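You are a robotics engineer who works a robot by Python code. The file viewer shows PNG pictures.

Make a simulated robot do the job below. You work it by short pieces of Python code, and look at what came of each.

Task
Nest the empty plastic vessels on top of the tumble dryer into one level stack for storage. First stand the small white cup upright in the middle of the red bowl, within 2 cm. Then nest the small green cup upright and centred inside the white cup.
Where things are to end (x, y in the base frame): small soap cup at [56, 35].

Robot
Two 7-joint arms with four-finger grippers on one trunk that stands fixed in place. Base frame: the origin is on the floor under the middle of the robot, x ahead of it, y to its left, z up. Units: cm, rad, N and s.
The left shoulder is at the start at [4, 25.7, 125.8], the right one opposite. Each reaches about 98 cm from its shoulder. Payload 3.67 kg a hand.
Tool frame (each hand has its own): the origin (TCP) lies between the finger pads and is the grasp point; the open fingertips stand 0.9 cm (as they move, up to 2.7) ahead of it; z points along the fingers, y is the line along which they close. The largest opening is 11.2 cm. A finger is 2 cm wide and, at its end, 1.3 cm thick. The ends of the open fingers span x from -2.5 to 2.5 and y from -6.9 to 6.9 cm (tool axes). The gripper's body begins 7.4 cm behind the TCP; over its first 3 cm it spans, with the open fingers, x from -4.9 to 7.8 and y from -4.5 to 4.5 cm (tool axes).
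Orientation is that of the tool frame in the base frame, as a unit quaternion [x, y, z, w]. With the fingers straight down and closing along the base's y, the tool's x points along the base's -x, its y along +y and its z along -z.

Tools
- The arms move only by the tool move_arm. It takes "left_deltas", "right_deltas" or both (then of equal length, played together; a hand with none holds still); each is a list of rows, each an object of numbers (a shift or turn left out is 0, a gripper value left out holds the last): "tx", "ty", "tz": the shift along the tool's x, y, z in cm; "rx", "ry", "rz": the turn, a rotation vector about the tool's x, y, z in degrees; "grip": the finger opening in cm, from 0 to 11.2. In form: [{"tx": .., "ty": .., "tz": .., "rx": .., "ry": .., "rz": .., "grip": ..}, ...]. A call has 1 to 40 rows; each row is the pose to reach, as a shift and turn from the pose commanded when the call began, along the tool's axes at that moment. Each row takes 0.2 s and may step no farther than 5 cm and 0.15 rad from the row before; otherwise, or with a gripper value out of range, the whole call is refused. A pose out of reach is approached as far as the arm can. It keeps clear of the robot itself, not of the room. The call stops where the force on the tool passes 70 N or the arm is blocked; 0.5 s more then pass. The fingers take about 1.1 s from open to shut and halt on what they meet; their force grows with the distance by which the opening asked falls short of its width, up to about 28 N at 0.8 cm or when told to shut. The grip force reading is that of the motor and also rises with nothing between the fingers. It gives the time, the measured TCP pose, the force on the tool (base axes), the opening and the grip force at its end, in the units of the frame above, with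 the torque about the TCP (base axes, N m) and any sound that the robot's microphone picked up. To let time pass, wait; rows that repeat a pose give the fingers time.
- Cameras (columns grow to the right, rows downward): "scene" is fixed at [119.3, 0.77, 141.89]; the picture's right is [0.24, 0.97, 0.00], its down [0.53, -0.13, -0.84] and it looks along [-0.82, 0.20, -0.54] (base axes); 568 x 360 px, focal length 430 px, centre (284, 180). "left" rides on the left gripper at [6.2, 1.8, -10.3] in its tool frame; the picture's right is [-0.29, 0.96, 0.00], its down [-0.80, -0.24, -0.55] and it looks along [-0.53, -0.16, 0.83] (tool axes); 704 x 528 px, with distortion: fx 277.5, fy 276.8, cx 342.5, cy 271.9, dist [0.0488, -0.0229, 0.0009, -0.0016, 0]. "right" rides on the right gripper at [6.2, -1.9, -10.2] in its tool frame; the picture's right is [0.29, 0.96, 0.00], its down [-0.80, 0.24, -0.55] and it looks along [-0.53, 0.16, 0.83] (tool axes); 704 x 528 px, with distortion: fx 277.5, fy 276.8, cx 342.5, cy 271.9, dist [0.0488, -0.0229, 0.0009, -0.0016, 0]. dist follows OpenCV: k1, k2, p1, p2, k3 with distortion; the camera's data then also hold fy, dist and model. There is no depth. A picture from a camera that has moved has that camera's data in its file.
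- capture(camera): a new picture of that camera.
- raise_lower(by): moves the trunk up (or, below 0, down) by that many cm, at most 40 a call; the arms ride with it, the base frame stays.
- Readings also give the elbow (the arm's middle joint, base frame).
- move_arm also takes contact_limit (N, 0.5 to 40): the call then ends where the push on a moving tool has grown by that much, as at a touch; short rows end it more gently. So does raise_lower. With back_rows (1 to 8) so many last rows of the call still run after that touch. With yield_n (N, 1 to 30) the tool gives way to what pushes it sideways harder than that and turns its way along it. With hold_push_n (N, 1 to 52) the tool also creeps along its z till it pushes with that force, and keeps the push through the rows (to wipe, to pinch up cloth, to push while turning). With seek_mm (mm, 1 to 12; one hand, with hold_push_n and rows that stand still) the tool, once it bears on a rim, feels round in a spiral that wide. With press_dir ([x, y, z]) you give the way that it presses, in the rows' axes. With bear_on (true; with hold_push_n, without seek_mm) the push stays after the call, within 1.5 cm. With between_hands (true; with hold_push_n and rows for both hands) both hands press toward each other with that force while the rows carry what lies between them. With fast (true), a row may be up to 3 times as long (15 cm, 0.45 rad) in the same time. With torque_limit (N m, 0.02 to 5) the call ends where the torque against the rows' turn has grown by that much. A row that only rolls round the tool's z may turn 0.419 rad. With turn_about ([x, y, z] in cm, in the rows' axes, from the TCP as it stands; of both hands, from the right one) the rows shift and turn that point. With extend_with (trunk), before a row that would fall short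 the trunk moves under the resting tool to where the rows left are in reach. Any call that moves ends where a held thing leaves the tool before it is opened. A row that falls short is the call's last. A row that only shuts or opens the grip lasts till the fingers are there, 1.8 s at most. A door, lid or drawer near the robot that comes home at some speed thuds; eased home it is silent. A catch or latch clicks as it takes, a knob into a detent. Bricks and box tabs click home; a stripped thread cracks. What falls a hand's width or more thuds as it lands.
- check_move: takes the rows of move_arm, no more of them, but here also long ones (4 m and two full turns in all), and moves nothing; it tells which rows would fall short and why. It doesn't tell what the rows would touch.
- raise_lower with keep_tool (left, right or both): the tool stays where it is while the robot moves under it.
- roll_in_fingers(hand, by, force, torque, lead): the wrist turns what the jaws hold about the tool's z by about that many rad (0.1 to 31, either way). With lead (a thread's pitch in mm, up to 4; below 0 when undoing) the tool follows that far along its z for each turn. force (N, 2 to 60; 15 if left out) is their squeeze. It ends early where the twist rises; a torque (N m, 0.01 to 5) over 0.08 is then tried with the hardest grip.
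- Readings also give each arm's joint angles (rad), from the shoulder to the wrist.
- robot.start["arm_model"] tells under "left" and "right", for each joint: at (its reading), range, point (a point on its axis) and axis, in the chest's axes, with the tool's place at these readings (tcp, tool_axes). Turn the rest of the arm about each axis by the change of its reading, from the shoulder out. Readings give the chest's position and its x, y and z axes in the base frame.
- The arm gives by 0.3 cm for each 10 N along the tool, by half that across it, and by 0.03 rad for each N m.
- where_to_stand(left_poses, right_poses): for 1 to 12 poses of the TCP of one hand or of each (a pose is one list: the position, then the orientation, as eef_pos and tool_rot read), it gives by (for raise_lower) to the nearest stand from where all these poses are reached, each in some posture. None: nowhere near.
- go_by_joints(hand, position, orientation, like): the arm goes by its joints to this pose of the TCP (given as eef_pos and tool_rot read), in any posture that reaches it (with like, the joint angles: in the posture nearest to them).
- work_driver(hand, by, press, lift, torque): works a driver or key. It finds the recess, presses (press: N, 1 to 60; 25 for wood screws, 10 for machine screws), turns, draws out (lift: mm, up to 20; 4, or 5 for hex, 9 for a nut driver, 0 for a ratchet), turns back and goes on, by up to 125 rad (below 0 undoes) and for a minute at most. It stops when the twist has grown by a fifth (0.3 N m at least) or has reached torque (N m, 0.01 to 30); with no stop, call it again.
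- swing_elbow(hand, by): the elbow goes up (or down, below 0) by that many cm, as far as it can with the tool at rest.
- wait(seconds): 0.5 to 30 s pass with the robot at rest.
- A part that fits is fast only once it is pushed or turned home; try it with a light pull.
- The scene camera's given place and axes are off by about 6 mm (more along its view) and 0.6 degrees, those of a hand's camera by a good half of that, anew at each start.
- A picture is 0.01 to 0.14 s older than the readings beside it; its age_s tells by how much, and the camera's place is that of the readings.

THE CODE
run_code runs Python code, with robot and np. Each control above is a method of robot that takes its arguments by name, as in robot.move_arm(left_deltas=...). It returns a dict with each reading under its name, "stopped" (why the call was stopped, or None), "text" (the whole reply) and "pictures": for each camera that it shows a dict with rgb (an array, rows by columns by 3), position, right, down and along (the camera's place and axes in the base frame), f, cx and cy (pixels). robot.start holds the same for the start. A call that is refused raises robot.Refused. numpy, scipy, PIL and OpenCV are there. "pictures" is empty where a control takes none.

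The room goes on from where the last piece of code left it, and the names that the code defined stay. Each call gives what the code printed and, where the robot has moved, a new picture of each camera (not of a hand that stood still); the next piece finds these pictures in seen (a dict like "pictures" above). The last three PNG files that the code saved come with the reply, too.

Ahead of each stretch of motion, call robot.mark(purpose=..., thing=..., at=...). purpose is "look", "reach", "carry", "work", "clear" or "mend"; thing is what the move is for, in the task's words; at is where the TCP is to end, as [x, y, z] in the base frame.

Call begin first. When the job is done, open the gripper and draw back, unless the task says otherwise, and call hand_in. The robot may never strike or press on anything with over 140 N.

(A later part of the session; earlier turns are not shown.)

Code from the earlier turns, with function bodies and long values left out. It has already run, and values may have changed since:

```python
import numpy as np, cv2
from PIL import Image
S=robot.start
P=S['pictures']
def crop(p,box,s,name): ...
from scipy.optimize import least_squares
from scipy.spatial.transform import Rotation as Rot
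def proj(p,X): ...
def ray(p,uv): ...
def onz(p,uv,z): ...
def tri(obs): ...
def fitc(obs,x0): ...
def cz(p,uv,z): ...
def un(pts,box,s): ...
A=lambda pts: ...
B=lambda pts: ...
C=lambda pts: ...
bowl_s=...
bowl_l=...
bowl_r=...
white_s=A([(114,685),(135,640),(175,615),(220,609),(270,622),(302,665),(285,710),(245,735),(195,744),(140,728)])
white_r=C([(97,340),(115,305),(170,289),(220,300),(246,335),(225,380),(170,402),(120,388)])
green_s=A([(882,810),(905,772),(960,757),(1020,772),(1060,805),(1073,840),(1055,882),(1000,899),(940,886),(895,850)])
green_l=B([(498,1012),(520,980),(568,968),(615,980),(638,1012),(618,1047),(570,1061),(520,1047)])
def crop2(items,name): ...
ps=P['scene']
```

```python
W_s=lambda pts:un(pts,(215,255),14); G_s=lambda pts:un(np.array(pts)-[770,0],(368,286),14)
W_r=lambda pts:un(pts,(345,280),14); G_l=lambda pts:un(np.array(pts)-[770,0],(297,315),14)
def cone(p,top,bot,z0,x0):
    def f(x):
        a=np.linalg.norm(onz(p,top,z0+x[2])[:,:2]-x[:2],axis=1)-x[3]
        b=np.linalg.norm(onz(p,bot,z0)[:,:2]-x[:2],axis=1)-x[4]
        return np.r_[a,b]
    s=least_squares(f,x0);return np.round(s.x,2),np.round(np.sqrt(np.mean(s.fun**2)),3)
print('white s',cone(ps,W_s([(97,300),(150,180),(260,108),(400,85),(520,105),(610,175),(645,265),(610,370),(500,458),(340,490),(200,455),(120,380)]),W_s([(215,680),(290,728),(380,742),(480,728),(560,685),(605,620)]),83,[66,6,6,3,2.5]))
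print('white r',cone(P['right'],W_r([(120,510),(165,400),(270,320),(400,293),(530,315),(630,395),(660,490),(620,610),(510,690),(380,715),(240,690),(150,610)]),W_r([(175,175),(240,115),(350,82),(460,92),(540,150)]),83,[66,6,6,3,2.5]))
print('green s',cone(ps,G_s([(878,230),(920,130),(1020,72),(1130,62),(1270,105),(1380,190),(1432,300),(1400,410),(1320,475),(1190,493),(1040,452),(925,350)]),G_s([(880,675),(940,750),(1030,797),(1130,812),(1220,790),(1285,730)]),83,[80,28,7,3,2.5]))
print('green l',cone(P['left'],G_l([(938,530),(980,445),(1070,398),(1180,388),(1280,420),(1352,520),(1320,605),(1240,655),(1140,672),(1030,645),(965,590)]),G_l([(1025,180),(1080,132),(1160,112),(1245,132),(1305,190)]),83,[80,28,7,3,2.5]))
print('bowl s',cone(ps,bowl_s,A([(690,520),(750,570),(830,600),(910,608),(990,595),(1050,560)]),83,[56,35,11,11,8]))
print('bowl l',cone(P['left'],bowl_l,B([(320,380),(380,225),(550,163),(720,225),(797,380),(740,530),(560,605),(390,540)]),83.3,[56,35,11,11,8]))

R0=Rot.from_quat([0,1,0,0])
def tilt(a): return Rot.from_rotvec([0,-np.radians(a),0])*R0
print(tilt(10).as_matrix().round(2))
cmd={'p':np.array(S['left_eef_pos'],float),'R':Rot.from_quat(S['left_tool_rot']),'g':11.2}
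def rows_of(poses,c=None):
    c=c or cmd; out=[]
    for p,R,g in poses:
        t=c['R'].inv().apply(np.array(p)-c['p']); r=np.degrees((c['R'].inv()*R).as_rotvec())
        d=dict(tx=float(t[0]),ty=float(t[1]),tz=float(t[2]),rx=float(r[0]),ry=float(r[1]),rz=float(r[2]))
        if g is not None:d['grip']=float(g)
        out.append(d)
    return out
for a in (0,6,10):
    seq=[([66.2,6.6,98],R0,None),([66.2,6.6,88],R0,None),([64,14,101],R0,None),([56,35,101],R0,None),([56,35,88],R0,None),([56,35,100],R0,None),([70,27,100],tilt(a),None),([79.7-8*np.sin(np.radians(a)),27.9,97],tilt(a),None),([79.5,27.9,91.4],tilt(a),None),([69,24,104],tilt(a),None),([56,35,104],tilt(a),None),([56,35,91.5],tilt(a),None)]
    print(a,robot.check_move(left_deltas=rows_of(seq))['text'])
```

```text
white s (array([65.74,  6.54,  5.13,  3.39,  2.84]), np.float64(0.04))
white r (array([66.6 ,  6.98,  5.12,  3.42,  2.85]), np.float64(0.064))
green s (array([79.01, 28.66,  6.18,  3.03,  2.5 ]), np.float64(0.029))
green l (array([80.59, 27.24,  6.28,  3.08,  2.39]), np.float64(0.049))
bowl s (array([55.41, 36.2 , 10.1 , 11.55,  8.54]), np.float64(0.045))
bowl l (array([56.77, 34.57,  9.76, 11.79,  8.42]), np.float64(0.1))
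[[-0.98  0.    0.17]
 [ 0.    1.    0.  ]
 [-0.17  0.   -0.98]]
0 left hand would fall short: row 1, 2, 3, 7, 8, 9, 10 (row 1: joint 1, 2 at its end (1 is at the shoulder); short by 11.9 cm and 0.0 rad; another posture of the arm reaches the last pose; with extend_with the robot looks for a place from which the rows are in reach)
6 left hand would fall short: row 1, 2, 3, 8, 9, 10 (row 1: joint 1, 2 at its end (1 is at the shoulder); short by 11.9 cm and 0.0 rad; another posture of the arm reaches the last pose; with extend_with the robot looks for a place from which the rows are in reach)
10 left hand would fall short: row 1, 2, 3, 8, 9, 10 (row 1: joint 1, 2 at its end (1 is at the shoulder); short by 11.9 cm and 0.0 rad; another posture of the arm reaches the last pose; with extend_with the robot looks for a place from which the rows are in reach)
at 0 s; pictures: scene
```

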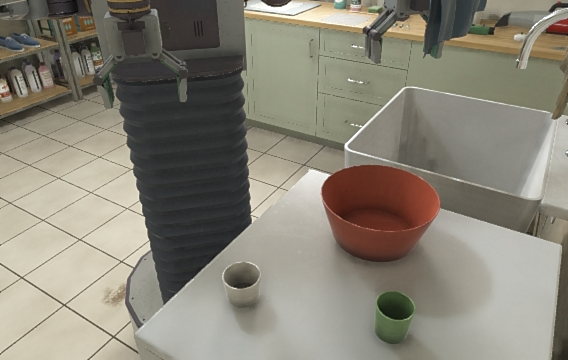

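```python
M=S['arm_model']['left']
chest_p=np.array(S['chest position']);chest_R=np.array(S['chest axes']).T
def fk(q,cp=None):
    cp=chest_p if cp is None else cp
    Rm=np.eye(3);t=np.zeros(3);pts=[]
    for i in range(7):
        a=np.array(M['axis'][i]);a=a/np.linalg.norm(a);p=np.array(M['point'][i])
        pts.append(Rm@p+t)
        Ri=Rot.from_rotvec(a*(q[i]-M['at'][i])).as_matrix()
        t=t+Rm@(p-Ri@p);Rm=Rm@Ri
    tcp=Rm@np.array(M['tcp'])+t; Rt=Rm@np.array(M['tool_axes']).T
    return cp+chest_R@tcp,Rot.from_matrix(chest_R@Rt),cp+np.array(pts)@chest_R.T
q0=np.array(S['left_joint angles'])
print(fk(q0)[0],fk(q0)[1].as_quat())
lo,hi=np.array(M['range']).T
def ik(p,R,qi,ez=None):
    def f(q):
        a,b,pts=fk(q)
        r=np.r_[a-p,30*(b*R.inv()).as_rotvec(),0.01*(q-qi)]
        if ez is not None:r=np.r_[r,0.1*(pts[3,2]-ez)]
        return r
    s=least_squares(f,np.clip(qi,lo+.01,hi-.01),bounds=(lo,hi));return s.x,np.linalg.norm(s.fun[:6])
for ez in (128,124,120,116,112):
    q,e=ik(np.array([65.5,7,99]),R0,np.array([1.3,0.4,-1.2,1.0,1.6,-1.5,0.6]),ez)
    q2,e2=ik(np.array([65.5,7,99]),R0,np.array([1.3,0.4,1.2,1.0,1.6,-1.5,0.6]),ez)
    for q,e in ((q,e),(q2,e2)):
        print(ez,q.round(2),round(e,3),fk(q)[2][3].round(0))
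q,e=ik(np.array([65.5,7,99]),R0,np.array([1.3,0.4,1.2,1.0,1.6,-1.5,0.6]),118)
for s in np.linspace(0,1,11):
    a,b,pts=fk(q0+(q-q0)*s);print(round(s,1),a.round(1),b.as_matrix()[:,2].round(2),'wrist',pts[5].round(0),'elb',pts[3].round(0))
```

```text
[ 43.29788991  42.25655662 118.08740788] [-9.61402651e-04  9.99998196e-01  6.18895934e-04  1.51679165e-03]
128 [ 1.66  0.36 -1.82  1.27  1.72 -1.39  0.88] 0.0 [ 38.  35. 128.]
128 [ 1.66  0.36 -1.82  1.27  1.72 -1.39  0.88] 0.0 [ 38.  35. 128.]
124 [ 1.52  0.38 -1.61  1.27  1.55 -1.5   0.89] 0.0 [ 38.  36. 124.]
124 [ 1.52  0.38 -1.61  1.27  1.55 -1.5   0.89] 0.0 [ 38.  36. 124.]
120 [ 1.38  0.38 -1.4   1.27  1.38 -1.62  0.87] 0.0 [ 37.  36. 120.]
120 [ 1.38  0.38 -1.4   1.27  1.38 -1.62  0.87] 0.0 [ 37.  36. 120.]
116 [ 1.25  0.34 -1.18  1.27  1.19 -1.73  0.84] 0.0 [ 37.  34. 116.]
116 [ 1.25  0.34 -1.18  1.27  1.19 -1.73  0.84] 0.0 [ 37.  34. 116.]
112 [ 1.11  0.27 -0.96  1.27  0.98 -1.85  0.78] 0.0 [ 36.  32. 112.]
112 [ 1.11  0.27 -0.96  1.27  0.98 -1.85  0.78] 0.0 [ 36.  32. 112.]
0.0 [ 43.3  42.3 118.1] [ 0.  0. -1.] wrist [ 43.  42. 140.] elb [  7.  59. 136.]
0.1 [ 44.8  45.5 115.4] [ 0.03 -0.11 -0.99] wrist [ 44.  48. 137.] elb [  7.  60. 131.]
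0.2 [ 46.5  46.9 111.7] [ 0.04 -0.21 -0.98] wrist [ 46.  51. 133.] elb [  7.  61. 126.]
0.3 [ 48.9  46.1 107.5] [ 0.04 -0.29 -0.96] wrist [ 48.  53. 129.] elb [  9.  60. 121.]
0.4 [ 51.7  43.3 103.5] [ 0.02 -0.35 -0.93] wrist [ 51.  51. 124.] elb [ 13.  59. 117.]
0.5 [ 54.7  38.6 100.3] [-0.02 -0.39 -0.92] wrist [ 55.  47. 121.] elb [ 17.  56. 114.]
0.6 [57.6 32.5 98. ] [-0.06 -0.39 -0.92] wrist [ 59.  41. 118.] elb [ 21.  53. 112.]
0.7 [60.2 25.8 96.8] [-0.1  -0.35 -0.93] wrist [ 62.  34. 117.] elb [ 26.  49. 112.]
0.8 [62.4 19.  96.7] [-0.11 -0.27 -0.96] wrist [ 65.  25. 118.] elb [ 30.  45. 113.]
0.9 [64.  12.6 97.4] [-0.08 -0.15 -0.99] wrist [ 66.  16. 119.] elb [ 34.  40. 115.]
1.0 [65.5  7.  99. ] [-0. -0. -1.] wrist [ 65.   7. 121.] elb [ 37.  35. 118.]
at 0 s; pictures: none, as the robot has not moved
```

```python
for via in ([45,25,105],[42,32,102],[43,40,102],[50,36,102],[40,20,104]):
    seq=[(via,R0,None),([58,10,102],R0,None),([66.2,6.6,98],R0,None),([66.2,6.6,88],R0,None)]
    print(via,robot.check_move(left_deltas=rows_of(seq))['text'])
dn=ray(ps,(425,57))[0];df=ray(ps,(485,11))[0]
def cloth_d(X):
    out=[]
    for t in (30,40,50,56,62):
        a=ps['position']+dn*t;b=ps['position']+df*(t*dn[2]/df[2])
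        u=np.clip((X[:2]-a[:2])@(b-a)[:2]/np.sum((b-a)[:2]**2),0,1)
        c=a+u*(b-a);c[2]=max(c[2],X[2]);out.append(np.linalg.norm(X-c))
    return np.array(out)
for end in ([65,7,104],[62,7,104],[58,8,105],[54,10,106]):
  for ez in (128,122):
    q,e=ik(np.array(end,float),R0,np.array([1.5,0.4,-1.5,1.3,1.5,-1.5,0.9]),ez)
    cd=[];lowz=[]
    for s in np.linspace(0,1,41):
        a,b,pts=fk(q0+(q-q0)*s);cd.append(cloth_d(pts[5]))
        tips=a+b.apply([[x,y,0.9] for x in(-2.5,2.5) for y in(-6.9,6.9)])
        lowz.append(tips[:,2].min())
    print(end,ez,q.round(2),'wrist-cloth',np.min(cd,0).round(1),'start',cd[0].round(1),'low',round(min(lowz),1))
```

```text
[45, 25, 105] left hand would fall short: row 2, 3, 4 (row 2: joint 1, 2 at its end (1 is at the shoulder); short by 2.8 cm and 0.0 rad; another posture of the arm reaches the last pose; with extend_with the robot looks for a place from which the rows are in reach)
[42, 32, 102] left hand would fall short: row 2, 3, 4 (row 2: joint 1, 2 at its end (1 is at the shoulder); short by 2.9 cm and 0.0 rad; another posture of the arm reaches the last pose; with extend_with the robot looks for a place from which the rows are in reach)
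[43, 40, 102] left hand would fall short: row 2, 3, 4 (row 2: joint 1, 2 at its end (1 is at the shoulder); short by 2.8 cm and 0.0 rad; another posture of the arm reaches the last pose; with extend_with the robot looks for a place from which the rows are in reach)
[50, 36, 102] left hand would fall short: row 2, 3, 4 (row 2: joint 1, 2 at its end (1 is at the shoulder); short by 3.1 cm and 0.0 rad; another posture of the arm reaches the last pose; with extend_with the robot looks for a place from which the rows are in reach)
[40, 20, 104] left hand would fall short: row 2, 3, 4 (row 2: joint 1, 2 at its end (1 is at the shoulder); short by 3.0 cm and 0.0 rad; another posture of the arm reaches the last pose; with extend_with the robot looks for a place from which the rows are in reach)
[65, 7, 104] 128 [ 1.65  0.4  -1.68  1.3   1.66 -1.52  0.9 ] wrist-cloth [23.4 15.1  7.5  3.1  1.3] start [42.6 28.7 17.2 13.9 12.4] low 97.0
[65, 7, 104] 122 [ 1.44  0.39 -1.37  1.3   1.41 -1.69  0.89] wrist-cloth [22.6 14.4  7.   2.5  0.7] start [42.6 28.7 17.2 13.9 12.4] low 97.0
[62, 7, 104] 128 [ 1.65  0.46 -1.67  1.44  1.65 -1.52  0.97] wrist-cloth [25.  15.9  7.9  4.5  2.9] start [42.6 28.7 17.2 13.9 12.4] low 98.3
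[62, 7, 104] 122 [ 1.44  0.45 -1.38  1.44  1.43 -1.69  0.97] wrist-cloth [24.5 15.4  7.5  4.   2.4] start [42.6 28.7 17.2 13.9 12.4] low 98.0
[58, 8, 105] 128 [ 1.65  0.55 -1.64  1.61  1.64 -1.54  1.06] wrist-cloth [27.1 17.3  9.1  6.5  4.9] start [42.6 28.7 17.2 13.9 12.4] low 100.4
[58, 8, 105] 122 [ 1.43  0.54 -1.37  1.61  1.46 -1.71  1.05] wrist-cloth [26.9 17.1  8.9  6.2  4.7] start [42.6 28.7 17.2 13.9 12.4] low 100.0
[54, 10, 106] 128 [ 1.65  0.66 -1.61  1.78  1.64 -1.57  1.12] wrist-cloth [29.8 19.5 11.2  8.5  6.9] start [42.6 28.7 17.2 13.9 12.4] low 102.3
[54, 10, 106] 122 [ 1.42  0.64 -1.34  1.78  1.48 -1.73  1.12] wrist-cloth [29.7 19.4 11.   8.3  6.8] start [42.6 28.7 17.2 13.9 12.4] low 101.8
at 0 s; pictures: scene
```

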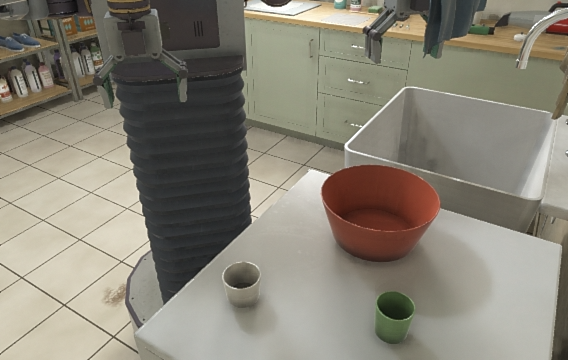

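```python
for end in ([54,20,106],[52,22,106],[52,18,104],[50,24,107],[55,16,104]):
  for ez in (128,122,116,110):
    q,e=ik(np.array(end,float),R0,np.array([1.4,0.7,-1.3,1.7,1.5,-1.6,0.9]),ez)
    cd=[];lowz=[];dev=[];tl=[]
    a0=fk(q0)[0];u=(end-a0)/np.linalg.norm(end-a0)
    for s in np.linspace(0,1,41):
        a,b,pts=fk(q0+(q-q0)*s);cd.append(cloth_d(pts[5]))
        tips=a+b.apply([[x,y,0.9] for x in(-2.5,2.5) for y in(-6.9,6.9)])
        lowz.append(tips[:,2].min());dev.append(np.linalg.norm(np.cross(a-a0,u)));tl.append(np.degrees((b*R0.inv()).magnitude()))
    print(end,ez,q.round(2),round(e,2),'cloth',np.min(cd,0).round(1)[2:],'low',round(min(lowz),1),'dev',round(max(dev),1),'tilt',round(max(tl)))
```

```text
[54, 20, 106] 128 [ 1.67  0.89 -1.63  1.86  1.64 -1.57  0.96] 0.0 cloth [11.9  9.   7.5] low 103.0 dev 6.8 tilt 21
[54, 20, 106] 122 [ 1.39  0.87 -1.3   1.86  1.49 -1.73  0.96] 0.0 cloth [11.7  8.9  7.4] low 103.1 dev 7.7 tilt 19
[54, 20, 106] 116 [ 1.13  0.79 -0.99  1.86  1.34 -1.9   0.93] 0.0 cloth [11.6  8.9  7.4] low 102.9 dev 8.6 tilt 16
[54, 20, 106] 110 [ 0.99  0.71 -0.81  1.86  1.23 -2.01  0.9 ] 0.03 cloth [11.6  8.9  7.3] low 102.6 dev 9.3 tilt 15
[52, 22, 106] 128 [ 1.68  0.97 -1.64  1.93  1.64 -1.57  0.96] 0.0 cloth [13.1  9.9  8.4] low 103.5 dev 6.3 tilt 20
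[52, 22, 106] 122 [ 1.37  0.95 -1.28  1.93  1.5  -1.73  0.96] 0.0 cloth [13.   9.9  8.4] low 103.6 dev 7.1 tilt 17
[52, 22, 106] 116 [ 1.09  0.87 -0.95  1.93  1.36 -1.9   0.93] 0.0 cloth [12.9  9.9  8.4] low 103.5 dev 7.9 tilt 15
[52, 22, 106] 110 [ 0.95  0.78 -0.77  1.93  1.25 -2.01  0.9 ] 0.03 cloth [12.9  9.9  8.4] low 103.2 dev 8.5 tilt 13
[52, 18, 104] 128 [ 1.68  0.88 -1.68  1.92  1.62 -1.52  1.03] 0.0 cloth [12.9  9.8  8.3] low 101.9 dev 6.6 tilt 22
[52, 18, 104] 122 [ 1.4   0.87 -1.36  1.92  1.49 -1.68  1.03] 0.0 cloth [12.8  9.8  8.3] low 101.8 dev 7.6 tilt 19
[52, 18, 104] 116 [ 1.14  0.8  -1.06  1.92  1.35 -1.85  1.01] 0.0 cloth [12.8  9.8  8.2] low 101.5 dev 8.6 tilt 17
[52, 18, 104] 110 [ 0.93  0.69 -0.8   1.92  1.19 -2.01  0.95] 0.01 cloth [12.8  9.7  8.2] low 101.0 dev 9.6 tilt 14
[50, 24, 107] 128 [ 1.69  1.05 -1.62  2.    1.65 -1.59  0.95] 0.0 cloth [14.2 10.8  9.3] low 104.7 dev 5.7 tilt 18
[50, 24, 107] 122 [ 1.34  1.03 -1.22  2.    1.52 -1.75  0.95] 0.0 cloth [14.2 10.9  9.3] low 104.9 dev 6.4 tilt 15
[50, 24, 107] 116 [ 1.05  0.93 -0.88  2.    1.39 -1.92  0.93] 0.0 cloth [14.2 10.9  9.4] low 104.7 dev 7.1 tilt 13
[50, 24, 107] 110 [ 0.93  0.86 -0.74  2.    1.31 -2.01  0.91] 0.04 cloth [14.2 10.9  9.4] low 104.5 dev 7.5 tilt 12
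[55, 16, 104] 128 [ 1.67  0.78 -1.68  1.8   1.63 -1.52  1.01] 0.0 cloth [11.3  8.5  6.9] low 101.2 dev 7.4 tilt 24
[55, 16, 104] 122 [ 1.41  0.77 -1.37  1.8   1.48 -1.68  1.01] 0.0 cloth [11.1  8.3  6.8] low 101.0 dev 8.5 tilt 21
[55, 16, 104] 116 [ 1.17  0.71 -1.08  1.8   1.32 -1.85  0.98] 0.0 cloth [11.   8.2  6.7] low 100.7 dev 9.6 tilt 19
[55, 16, 104] 110 [ 0.98  0.6  -0.83  1.8   1.14 -2.01  0.92] 0.01 cloth [11.   8.2  6.6] low 100.2 dev 10.7 tilt 16
at 0 s; pictures: none, as the robot has not moved
```

```python
end=np.array([53,21,106.])
q,e=ik(end,R0,np.array([1.4,0.9,-1.3,1.9,1.5,-1.7,0.96]),123)
robot.mark(purpose="reach",thing="small white cup",at=[66.2,6.7,88.5])
r=robot.go_by_joints(hand="left",position=end.tolist(),orientation=[0,1,0,0],like=q.tolist())
print(r['text'])
cmd={'p':end.copy(),'R':R0,'g':11.2}
```

```text
clock: 6.3
left_eef_pos: [53.08, 21.06, 106.04]
left_tool_rot: [0.001, 1.0, -0.001, -0.001]
left_wrist_force: [-0.4, 0.1, 0.6]
left_torque: [0.0, 0.02, 0.02]
left_opening: 11.2
left_grip_force: 0.1
left_joint angles: [1.377, 0.918, -1.281, 1.911, 1.503, -1.733, 0.967]
left_elbow: [27.13, 51.61, 122.31]
right_eef_pos: [42.59, -6.01, 113.51]
right_tool_rot: [0.0, 1.0, -0.001, 0.0]
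right_wrist_force: [-0.5, -0.2, -0.5]
right_torque: [-0.04, 0.0, 0.01]
right_opening: 11.17
right_grip_force: 0.0
right_joint angles: [1.642, 0.654, -1.384, 2.075, -1.41, 1.745, -1.702]
right_elbow: [33.75, -44.68, 128.32]
trunk travel left (down, up): [-37.9, 13.5]
chest position: [0.62, 0.09, 125.63]
chest axes: [[1.0, 0.0, -0.0046], [0.0, 1.0, -0.0006], [0.0046, 0.0006, 1.0]]
at 6 s; pictures: scene, left
```

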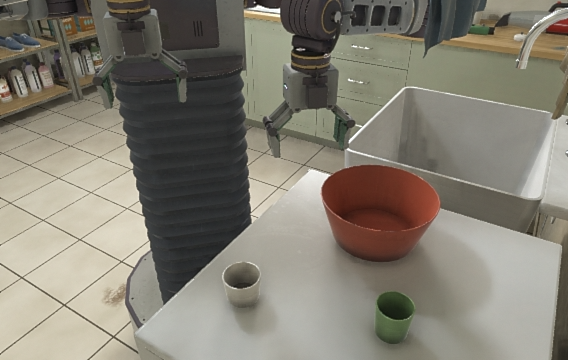

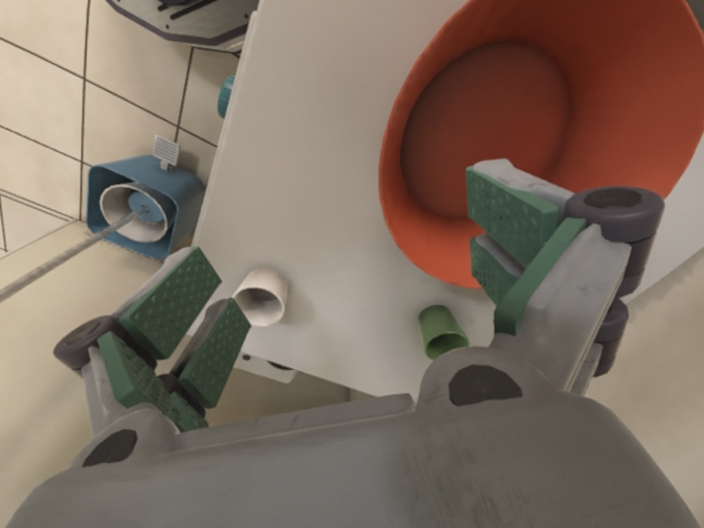

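```python
L0=P['left'];L1=seen['left'];S1=seen['scene']
from scipy.interpolate import PchipInterpolator, CubicSpline
from scipy.spatial.transform import Slerp
def bez(ctrl,n=200):
    ctrl=np.array(ctrl,float);s=np.linspace(0,1,n)[:,None,None]
    c=np.repeat(ctrl[None],n,0)
    while c.shape[1]>1:c=c[:,:-1]*(1-s)+c[:,1:]*s
    return c[:,0]
def plan(ctrl,R=None,g=None,vmax=4.0,nmin=3,c=None,curve=None,rspan=(0,1),gspan=(0,1)):
    c=c or cmd
    cv_=bez([c['p']]+list(ctrl)) if curve is None else curve
    d=np.r_[0,np.cumsum(np.linalg.norm(np.diff(cv_,axis=0),axis=1))]
    R=c['R'] if R is None else R
    n=int(max(nmin,np.ceil(d[-1]*1.5/vmax),np.ceil((R*c['R'].inv()).magnitude()*1.5/0.12/(rspan[1]-rspan[0]))))
    sl=Slerp([0,1],Rot.concatenate([c['R'],R]));out=[]
    for i in range(1,n+1):
        t=i/n;s=t*t*(3-2*t)
        p=np.array([np.interp(s*d[-1],d,cv_[:,k]) for k in range(3)])
        sr=np.clip((s-rspan[0])/(rspan[1]-rspan[0]),0,1);sg=np.clip((s-gspan[0])/(gspan[1]-gspan[0]),0,1)
        out.append((p,sl(sr),None if g is None else c['g']+(g-c['g'])*sg))
    return out
def brief(r):
    for k in ('clock','stopped','left_eef_pos','left_tool_rot','left_wrist_force','left_torque','left_opening','left_grip_force','left_joint angles','left_elbow','chest position'):print(k,r.get(k))
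    for l in r['text'].splitlines():
        if not l.startswith(('left_','right_','clock','chest','trunk')):print('>>',l)
def go(poses,**kw):
    r=robot.move_arm(left_deltas=rows_of(poses),**kw)
    if r['stopped']: cmd['p']=np.array(r['left_eef_pos'],float);cmd['R']=Rot.from_quat(r['left_tool_rot'])
    else: cmd['p']=np.array(poses[-1][0],float);cmd['R']=poses[-1][1]
    gs=[x[2] for x in poses if x[2] is not None]
    if gs:cmd['g']=gs[-1]
    brief(r);return r
for a in (0,5,8,10):
    seq=[([66.2,6.6,98],R0,None),([66.2,6.6,88],R0,None),([64,14,101],R0,None),([56,35,101],R0,None),([56,35,88],R0,None),([56,35,100],R0,None),([70,27,100],tilt(a),None),([79.5-5*np.sin(np.radians(a)),27.9,96],tilt(a),None),([79.5,27.9,91.4],tilt(a),None),([69,24,104],tilt(a),None),([56,35,104],tilt(a),None),([56,35,91.5],tilt(a),None)]
    print(a,robot.check_move(left_deltas=rows_of(seq))['text'])
pl=plan([[64,9,101],[66.2,6.7,98],[66.2,6.7,94]],g=9.5)
t=robot.check_move(left_deltas=rows_of(pl))['text'];print(t)
if 'short' not in t or 'no ' in t.lower():
    robot.mark(purpose="reach",thing="small white cup",at=[66.2,6.7,88.5])
    r=go(pl)
```

```text
0 left hand would fall short: row 8, 9 (row 8: the arm is stretched; short by 0.3 cm and 0.0 rad; another posture of the arm reaches the last pose; with extend_with the robot looks for a place from which the rows are in reach)
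5 every row is in reach
8 every row is in reach
10 every row is in reach
every row is in reach
clock 9.1
stopped None
left_eef_pos [66.28, 6.74, 94.04]
left_tool_rot [0.001, 1.0, 0.001, 0.001]
left_wrist_force [0.3, 0.7, 0.4]
left_torque [0.02, 0.0, -0.02]
left_opening 9.52
left_grip_force 0.0
left_joint angles [1.332, 0.356, -1.429, 1.23, 1.333, -1.546, 0.86]
left_elbow [36.91, 34.91, 118.13]
chest position [0.7, -0.01, 125.78]
>> left joints allow a turn about the tool's z of: [3.84, -2.094]
at 9 s; pictures: scene, left
```

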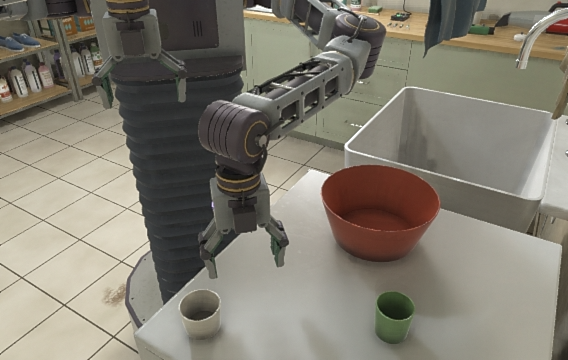

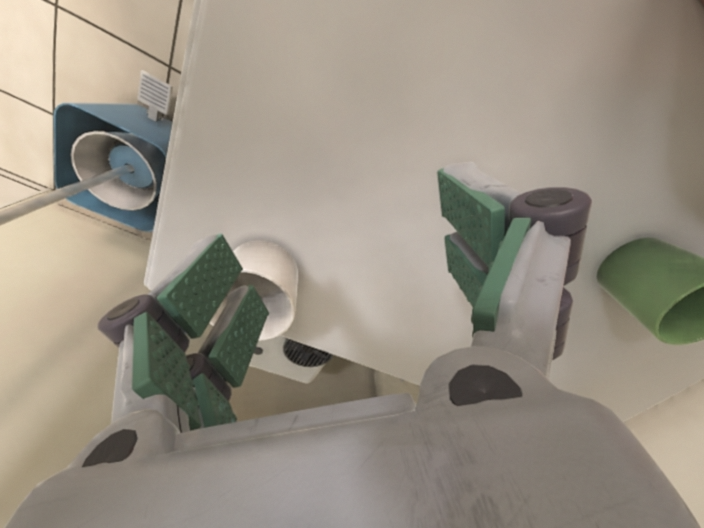

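```python
L2=seen['left'];S2=seen['scene']
S2b=robot.capture(camera='scene')['pictures']['scene'];L2b=robot.capture(camera='left')['pictures']['left']
crop2([(S2,(172,283,227,345),12),(S2b,(172,283,227,345),12)],'a.png')
crop2([(L2b,(205,225,315,350),7),(L2b,(590,228,704,353),7)],'b.png')
crop2([(L1,(225,258,300,335),10),(L1,(408,295,483,372),10)],'c.png')
```

```text
at 9 s; pictures: a.png, b.png, c.png
```

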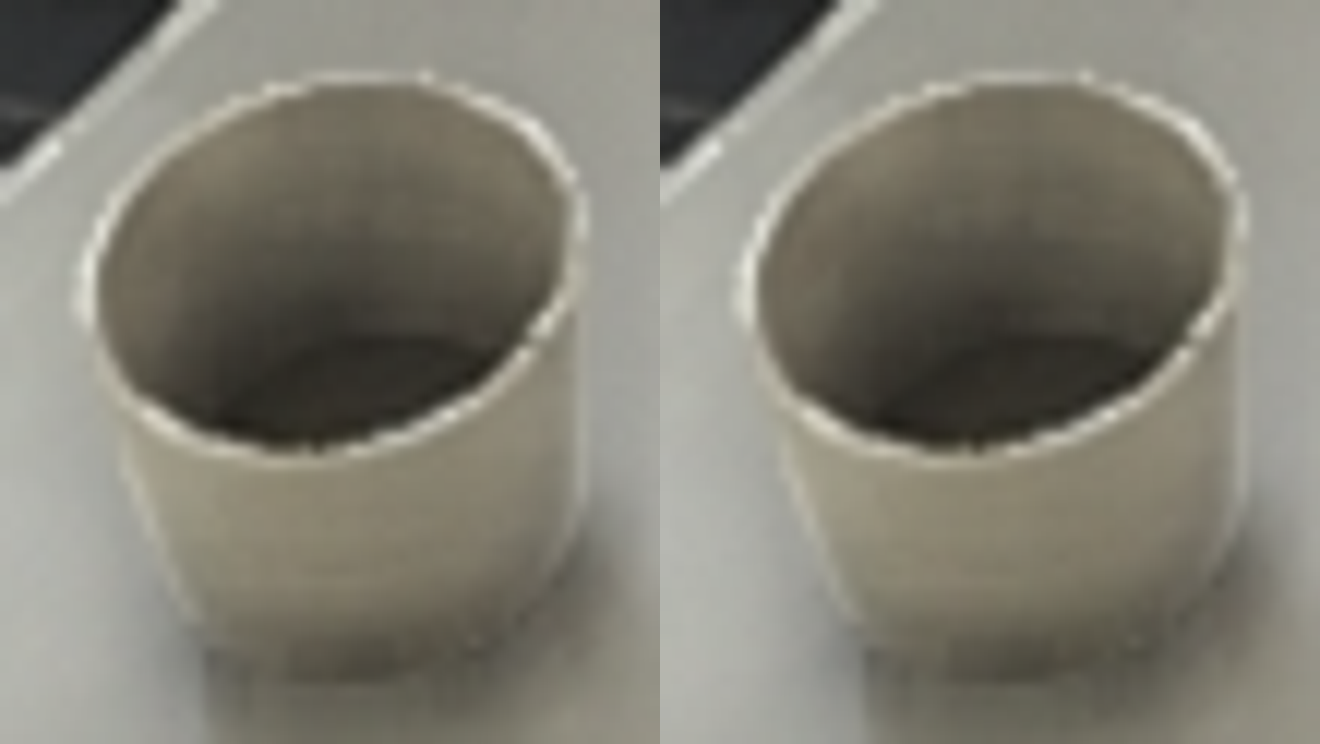

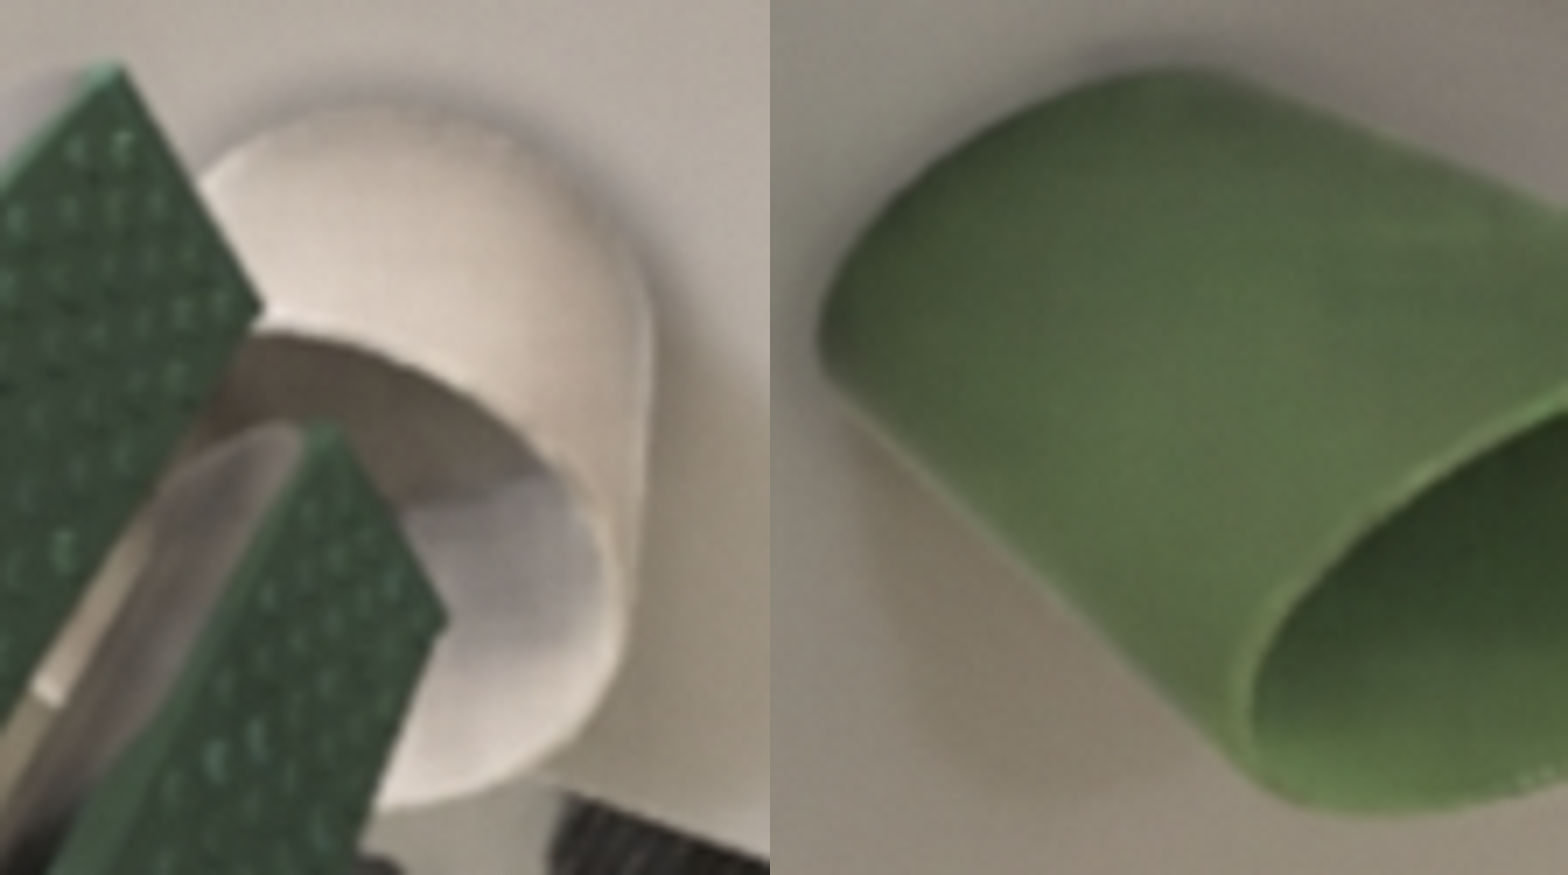

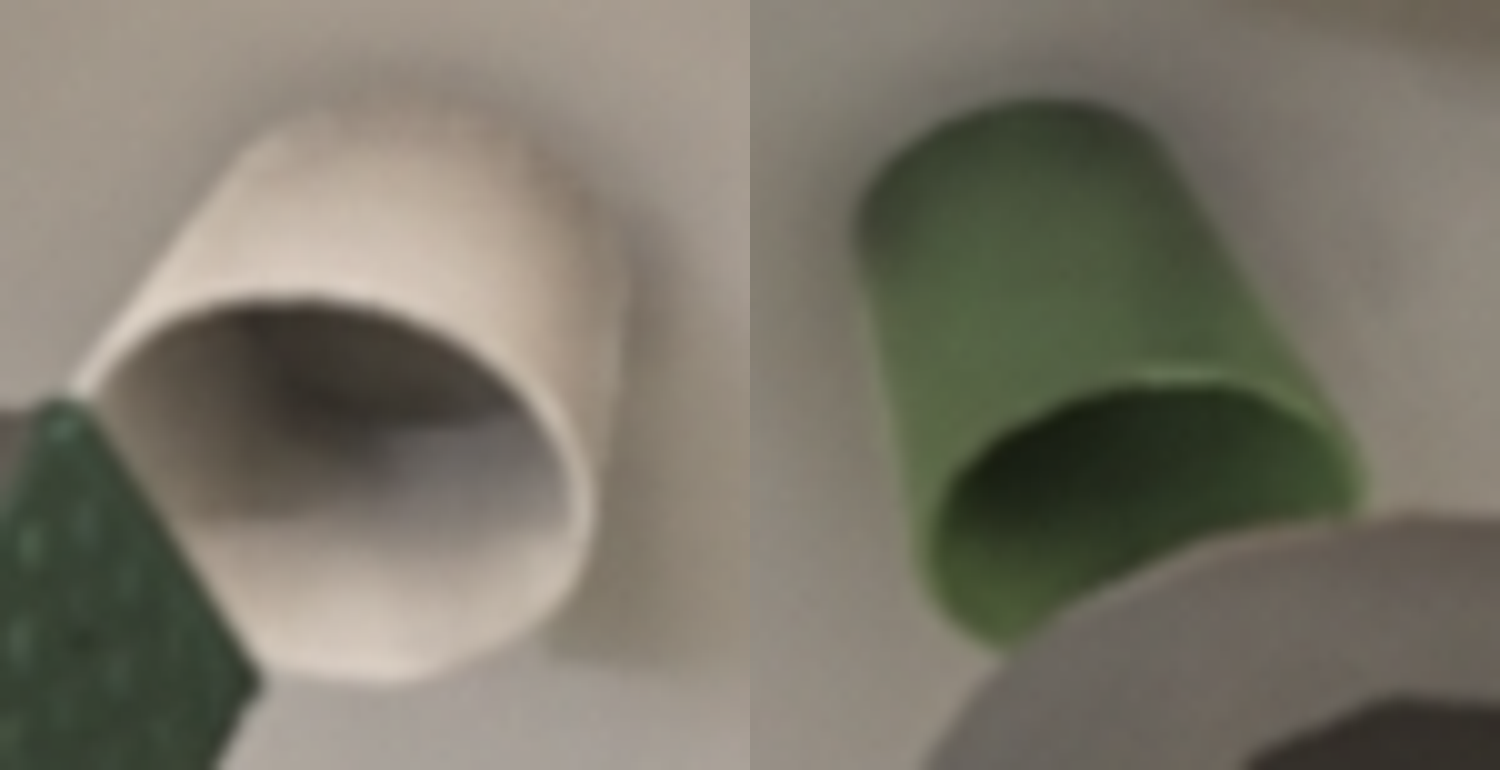

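```python
OBS=[] # (camname,pic,object,circle,uv)
def add(cn,p,o,c,uv):OBS.append((cn,p,o,c,np.array(uv,float)))
add('scene',ps,'w0','top',W_s([(97,300),(150,180),(260,108),(400,85),(520,105),(610,175),(645,265),(610,370),(500,458),(340,490),(200,455),(120,380)]))
add('scene',ps,'w0','bot',W_s([(215,680),(290,728),(380,742),(480,728),(560,685),(605,620)]))
add('right',P['right'],'w0','top',W_r([(120,510),(165,400),(270,320),(400,293),(530,315),(630,395),(660,490),(620,610),(510,690),(380,715),(240,690),(150,610)]))
add('right',P['right'],'w0','bot',W_r([(175,175),(240,115),(350,82),(460,92),(540,150)]))
add('scene',ps,'g0','top',G_s([(878,230),(920,130),(1020,72),(1130,62),(1270,105),(1380,190),(1432,300),(1400,410),(1320,475),(1190,493),(1040,452),(925,350)]))
add('scene',ps,'g0','bot',G_s([(880,675),(940,750),(1030,797),(1130,812),(1220,790),(1285,730)]))
add('left',L0,'g0','top',G_l([(938,530),(980,445),(1070,398),(1180,388),(1280,420),(1352,520),(1320,605),(1240,655),(1140,672),(1030,645),(965,590)]))
add('left',L0,'g0','bot',G_l([(1025,180),(1080,132),(1160,112),(1245,132),(1305,190)]))
add('scene',ps,'b0','top',bowl_s);add('left',L0,'b0','top',bowl_l);add('right',P['right'],'b0','top',bowl_r)
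add('scene',ps,'b0','bot',A([(690,520),(750,570),(830,600),(910,608),(990,595),(1050,560)]))
add('left',L1,'b0','top',[(465,4),(425,50),(393,108),(379,180),(388,232),(415,266),(465,287),(680,180),(700,135)])
f=lambda pts:un(pts,(225,258),10)
add('left',L1,'w0','in',f([(100,395),(170,325),(290,298),(420,322),(520,395),(570,490)]))
add('left',L1,'w0','top',f([(597,510),(565,600),(480,660),(390,685),(280,677)]))
add('left',L1,'w0','bot',f([(260,140),(330,100),(420,90),(520,120),(600,195)]))
f=lambda pts:un(np.array(pts)-[750,0],(408,295),10)
add('left',L1,'g0','bot',f([(860,210),(900,155),(970,112),(1050,97),(1130,120)]))
add('left',L1,'g0','in',f([(937,550),(965,475),(1050,415),(1180,385),(1290,410),(1345,465)]))
f=lambda pts:un(np.array(pts)-[770,0],(590,228),7)
add('left',L2b,'g0','bot',f([(820,330),(850,250),(930,165),(1050,95),(1170,67)]))
add('left',L2b,'g0','in',f([(1560,410),(1460,467),(1360,540),(1285,620),(1252,700)]))
add('left',L2b,'g0','top',f([(1280,795),(1370,818),(1470,810),(1560,785)]))
f=lambda pts:un(pts,(205,225),7)
add('left',L2b,'w1','bot',f([(210,170),(290,118),(390,98),(500,125),(590,195),(640,275)]))
add('left',L2b,'w1','in',f([(260,333),(350,340),(450,385),(540,455),(595,540)]))
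add('left',L2b,'w1','top',f([(622,660),(570,745),(480,792),(390,810)]))
f=lambda pts:un(pts,(172,283),12)
add('scene',S2,'w1','top',f([(76,290),(120,185),(230,100),(370,68),(480,88),(560,145),(589,225),(550,340),(440,425),(290,466),(170,440),(100,375)]))
add('scene',S2,'w1','bot',f([(215,645),(280,678),(360,682),(450,660),(530,610),(575,550)]))
def adj(p,e):
    Rc=np.c_[p['right'],p['down'],p['along']];Rn=Rc@Rot.from_rotvec(np.radians(e[3:])).as_matrix()
    q=dict(p);q['position']=p['position']+Rc@e[:3];q['right'],q['down'],q['along']=Rn.T;return q
def circ_res(p,uv,c,r):
    X=onz(p,uv,c[2]);d=X[:,:2]-c[:2];th=np.arctan2(d[:,1],d[:,0])
    pt=lambda t:proj(p,np.c_[c[0]+r*np.cos(t),c[1]+r*np.sin(t),np.full(len(t),c[2])])
    a=pt(th);t=pt(th+1e-3)-a;t/=np.linalg.norm(t,axis=1)[:,None]
    return (uv-a)[:,0]*t[:,1]-(uv-a)[:,1]*t[:,0]
V={'z':[83.5],'w':[5.1,3.35,2.8,3.17],'g':[6.2,3.0,2.45,2.82],'b':[10,11.5,8.4,11.3],'w0':[66.2,6.7],'w1':[72,0],'g0':[79.6,28],'b0':[56,35],'scene':[0]*6,'left':[0]*6,'right':[0]*6}
ZOFF={}
def circle(v,o,c):
    h,rt,rb,ri=v[o[0]];z=v['z'][0]+(v[o][2] if len(v[o])>2 else 0)
    return np.array([v[o][0],v[o][1],z+(0 if c=='bot' else h)]),{'top':rt,'bot':rb,'in':ri}[c]
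def solve(verbose=True):
    global V
    keys=list(V);ix=np.cumsum([0]+[len(V[k]) for k in keys])
    unp=lambda x:{k:x[ix[i]:ix[i+1]] for i,k in enumerate(keys)}
    def f(x,split=False):
        v=unp(x);r=[circ_res(adj(p,v[cn]),uv,*circle(v,o,c))/0.8 for cn,p,o,c,uv in OBS]
        if split:return r
        r+=[v['scene']/np.array([.5,.5,.9,.5,.5,.5]),v['left']/np.array([.25,.25,.35,.3,.3,.3]),v['right']/np.array([.25,.25,.35,.3,.3,.3])]
        r+=[np.array([(v[k][1]-v[k][3]-0.18)/0.1 for k in 'wgb'])]
        return np.concatenate(r)
    s=least_squares(f,np.concatenate([np.array(V[k],float) for k in keys]));V=unp(s.x)
    sd=unp(np.sqrt(np.diag(np.linalg.pinv(s.jac.T@s.jac))))
    for k in keys:print(k,V[k].round(2),'+-',sd[k].round(2))
    if verbose:print([(o[0][0],o[2],o[3],round(float(np.sqrt(np.mean(r**2))*.8),1)) for o,r in zip(OBS,f(s.x,True))])
solve()
```

```text
z [84.31] +- [0.25]
w [4.95 3.31 2.83 3.03] +- [0.09 0.02 0.05 0.04]
g [5.95 2.94 2.46 2.71] +- [0.08 0.03 0.06 0.04]
b [ 9.9  11.34  8.29 11.16] +- [0.09 0.02 0.11 0.1 ]
w0 [65.85  6.15] +- [0.22 0.19]
w1 [70.55 -1.16] +- [0.22 0.19]
g0 [78.84 27.91] +- [0.22 0.2 ]
b0 [55.85 35.1 ] +- [0.22 0.19]
scene [-0.04 -0.52  0.66  0.02 -0.32  0.08] +- [0.32 0.31 0.27 0.2  0.22 0.2 ]
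left [ 0.48  0.    0.07  0.43 -0.47 -0.05] +- [0.19 0.2  0.24 0.12 0.1  0.16]
right [-0.44 -0.18 -0.12 -0.23  0.07  0.35] +- [0.2  0.2  0.25 0.2  0.21 0.14]
[('s', 'w0', 'top', 0.2), ('s', 'w0', 'bot', 0.3), ('r', 'w0', 'top', 0.4), ('r', 'w0', 'bot', 0.3), ('s', 'g0', 'top', 0.2), ('s', 'g0', 'bot', 0.4), ('l', 'g0', 'top', 0.3), ('l', 'g0', 'bot', 0.4), ('s', 'b0', 'top', 0.4), ('l', 'b0', 'top', 0.7), ('r', 'b0', 'top', 0.7), ('s', 'b0', 'bot', 0.2), ('l', 'b0', 'top', 0.9), ('l', 'w0', 'in', 0.3), ('l', 'w0', 'top', 0.4), ('l', 'w0', 'bot', 0.2), ('l', 'g0', 'bot', 0.2), ('l', 'g0', 'in', 0.2), ('l', 'g0', 'bot', 0.2), ('l', 'g0', 'in', 0.2), ('l', 'g0', 'top', 0.3), ('l', 'w1', 'bot', 0.4), ('l', 'w1', 'in', 0.4), ('l', 'w1', 'top', 0.3), ('s', 'w1', 'top', 0.2), ('s', 'w1', 'bot', 0.2)]
at 9 s; pictures: none, as the robot has not moved
```

```python
crop2([(L1,(175,235,265,345),8),(L1,(450,150,540,300),6)],'a.png')
crop2([(L2b,(195,222,285,332),8),(L2b,(420,150,510,300),6)],'b.png')
Rt=Rot.from_quat(r['left_tool_rot']);pt=np.array(r['left_eef_pos'])
TC=dict(L2b);TC['position']=Rt.inv().apply(L2b['position']-pt)
for k in('right','down','along'):TC[k]=Rt.inv().apply(L2b[k])
print({k:TC[k].round(3) for k in('position','right','down','along')})
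for o,z in((11.2,.9),(9.52,1.6)):
    pts=np.array([[x,y*o/2,z] for y in(-1,1) for x in(2.5,.5,-.5,-2.5)])
    print(np.c_[pts,proj(TC,pts),proj(adj(TC,V['left']),pts)].round(1))
```

```text
{'position': array([  6.193,   1.768, -10.159]), 'right': array([-0.286,  0.958, -0.001]), 'down': array([-0.797, -0.239, -0.554]), 'along': array([-0.531, -0.158,  0.833])}
[[  2.5  -5.6   0.9 205.3 239.7 196.4 241.6]
 [  0.5  -5.6   0.9 228.6 275.6 220.5 277.6]
 [ -0.5  -5.6   0.9 238.8 291.4 231.  293.5]
 [ -2.5  -5.6   0.9 257.  319.7 249.8 321.9]
 [  2.5   5.6   0.9 467.6 163.3 457.8 164.9]
 [  0.5   5.6   0.9 469.7 211.8 461.1 213.6]
 [ -0.5   5.6   0.9 470.6 232.8 462.6 234.7]
 [ -2.5   5.6   0.9 472.4 269.6 465.4 271.8]]
[[  2.5  -4.8   1.6 228.1 228.  219.7 230. ]
 [  0.5  -4.8   1.6 248.8 263.6 241.1 265.6]
 [ -0.5  -4.8   1.6 258.  279.4 250.6 281.4]
 [ -2.5  -4.8   1.6 274.2 307.6 267.4 309.7]
 [  2.5   4.8   1.6 439.4 165.8 430.2 167.5]
 [  0.5   4.8   1.6 443.8 211.2 435.7 213.1]
 [ -0.5   4.8   1.6 445.8 231.  438.2 232.9]
 [ -2.5   4.8   1.6 449.3 266.  442.6 268.1]]
at 9 s; pictures: a.png, b.png
```

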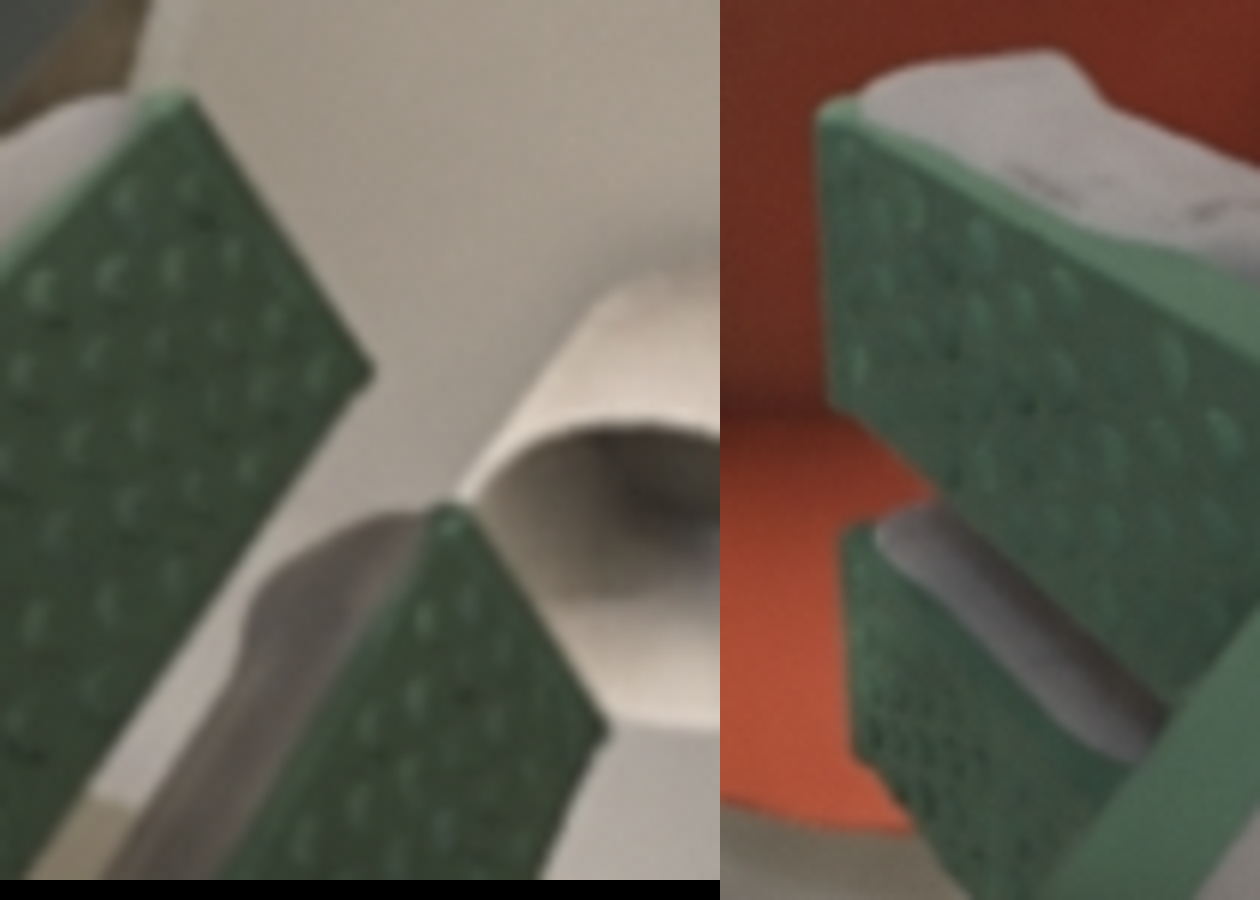

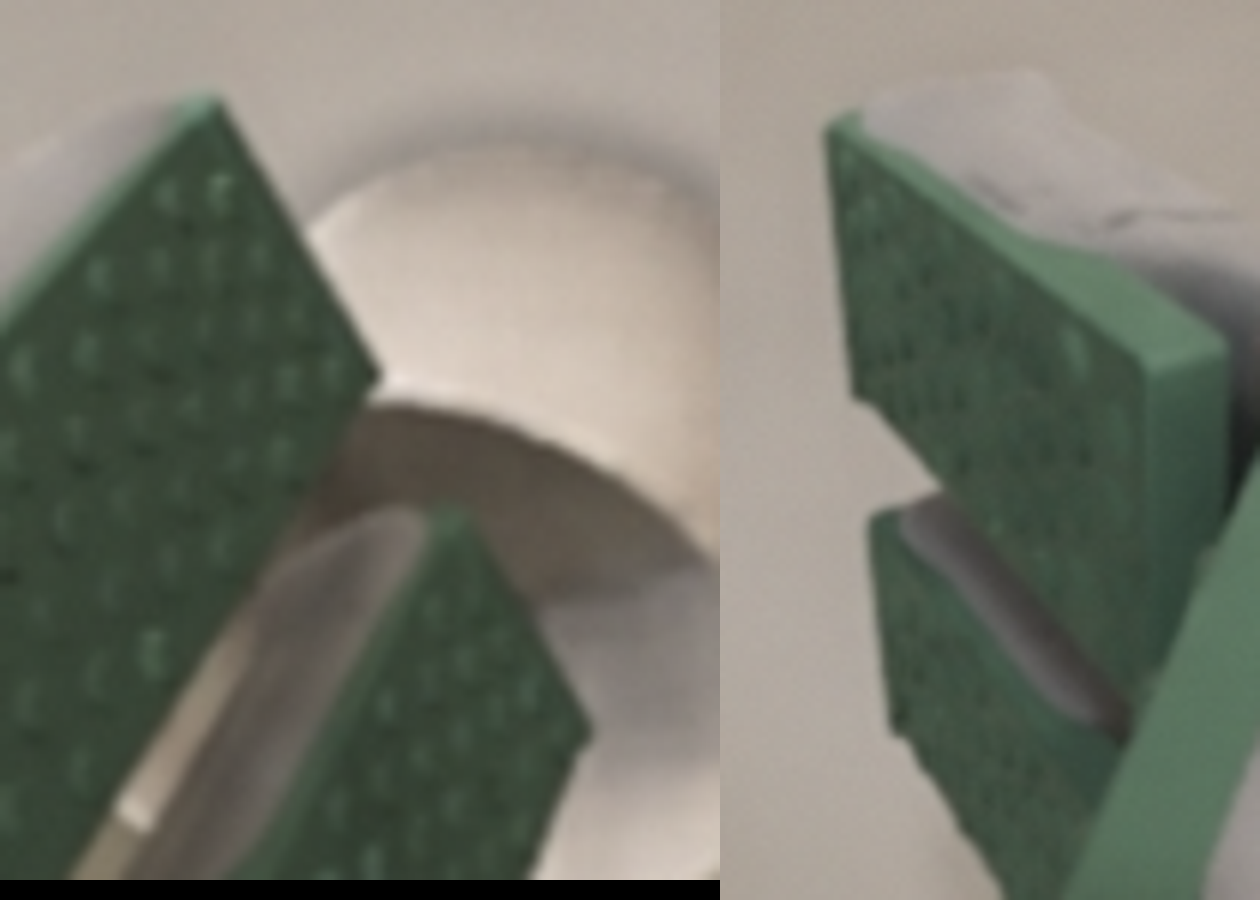

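```python
TIPS=[(11.2,np.r_[un([(190,92),(376,370),(462,500),(611,732)],(175,235),8),un(np.array([(816,118),(829,404),(840,530),(853,755)])-[720,0],(450,150),6)]),
(9.52,np.r_[un([(218,92),(384,378),(462,510),(594,735)],(195,222),8),un(np.array([(824,128),(853,398),(867,520),(890,733)])-[720,0],(420,150),6)])]
V['tipz']=[0.9,1.6];V['tipw']=[0.,0.]
def solve(verbose=True):
    global V
    keys=list(V);ix=np.cumsum([0]+[len(V[k]) for k in keys])
    unp=lambda x:{k:x[ix[i]:ix[i+1]] for i,k in enumerate(keys)}
    def f(x,split=False):
        v=unp(x);r=[circ_res(adj(p,v[cn]),uv,*circle(v,o,c))/0.8 for cn,p,o,c,uv in OBS]
        if split:return r
        r+=[v['scene']/np.array([.5,.5,.9,.5,.5,.5]),v['left']/np.array([.25,.25,.35,.3,.3,.3]),v['right']/np.array([.25,.25,.35,.3,.3,.3])]
        r+=[np.array([(v[k][1]-v[k][3]-0.2)/0.1 for k in 'wgb'])]
        e=v['tipw'][1]
        for (o,uv),z in zip(TIPS,v['tipz']):
            pts=np.array([[x,y*(o/2+v['tipw'][0]),z] for y in(-1,1) for x in(2.5+e,.5-e,-.5+e,-2.5-e)])
            r.append((proj(adj(TC,v['left']),pts)-uv).ravel()/1.0)
        r+=[np.array([(v['tipz'][0]-.9)/.12]),v['tipw']/.1]
        return np.concatenate(r)
    s=least_squares(f,np.concatenate([np.array(V[k],float) for k in keys]));V=unp(s.x)
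    sd=unp(np.sqrt(np.diag(np.linalg.pinv(s.jac.T@s.jac))))
    for k in keys:print(k,V[k].round(2),'+-',sd[k].round(2))
    if verbose:print([(o[0][0],o[2],o[3],round(float(np.sqrt(np.mean(r**2))*.8),1)) for o,r in zip(OBS,f(s.x,True))])
solve()
w=V['w1']
print(robot.check_move(left_deltas=rows_of([([w[0],w[1],93.5],R0,None),([w[0],w[1],88.5],R0,None),([w[0]-2,w[1]+5,101],R0,None),([56,35,101],R0,None)]))['text'])
```

```text
z [84.13] +- [0.15]
w [4.96 3.31 2.83 3.02] +- [0.09 0.02 0.05 0.04]
g [5.95 2.94 2.47 2.71] +- [0.08 0.03 0.06 0.04]
b [ 9.91 11.34  8.29 11.14] +- [0.09 0.02 0.11 0.1 ]
w0 [65.71  6.  ] +- [0.08 0.06]
w1 [70.41 -1.32] +- [0.08 0.05]
g0 [78.67 27.78] +- [0.08 0.07]
b0 [55.68 34.94] +- [0.06 0.04]
scene [-0.14 -0.46  0.81  0.   -0.39  0.07] +- [0.3  0.26 0.2  0.2  0.21 0.18]
left [ 0.3  -0.16  0.14  0.49 -0.47 -0.13] +- [0.03 0.06 0.12 0.09 0.1  0.1 ]
right [-0.53 -0.35 -0.13 -0.14  0.04  0.3 ] +- [0.16 0.16 0.19 0.18 0.19 0.13]
tipz [0.85 1.56] +- [0.11 0.11]
tipw [ 0.05 -0.01] +- [0.04 0.01]
[('s', 'w0', 'top', 0.2), ('s', 'w0', 'bot', 0.3), ('r', 'w0', 'top', 0.4), ('r', 'w0', 'bot', 0.3), ('s', 'g0', 'top', 0.2), ('s', 'g0', 'bot', 0.4), ('l', 'g0', 'top', 0.3), ('l', 'g0', 'bot', 0.4), ('s', 'b0', 'top', 0.3), ('l', 'b0', 'top', 0.7), ('r', 'b0', 'top', 0.8), ('s', 'b0', 'bot', 0.2), ('l', 'b0', 'top', 0.9), ('l', 'w0', 'in', 0.3), ('l', 'w0', 'top', 0.4), ('l', 'w0', 'bot', 0.2), ('l', 'g0', 'bot', 0.2), ('l', 'g0', 'in', 0.2), ('l', 'g0', 'bot', 0.2), ('l', 'g0', 'in', 0.2), ('l', 'g0', 'top', 0.3), ('l', 'w1', 'bot', 0.5), ('l', 'w1', 'in', 0.4), ('l', 'w1', 'top', 0.3), ('s', 'w1', 'top', 0.2), ('s', 'w1', 'bot', 0.2)]
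every row is in reach
at 9 s; pictures: scene
```

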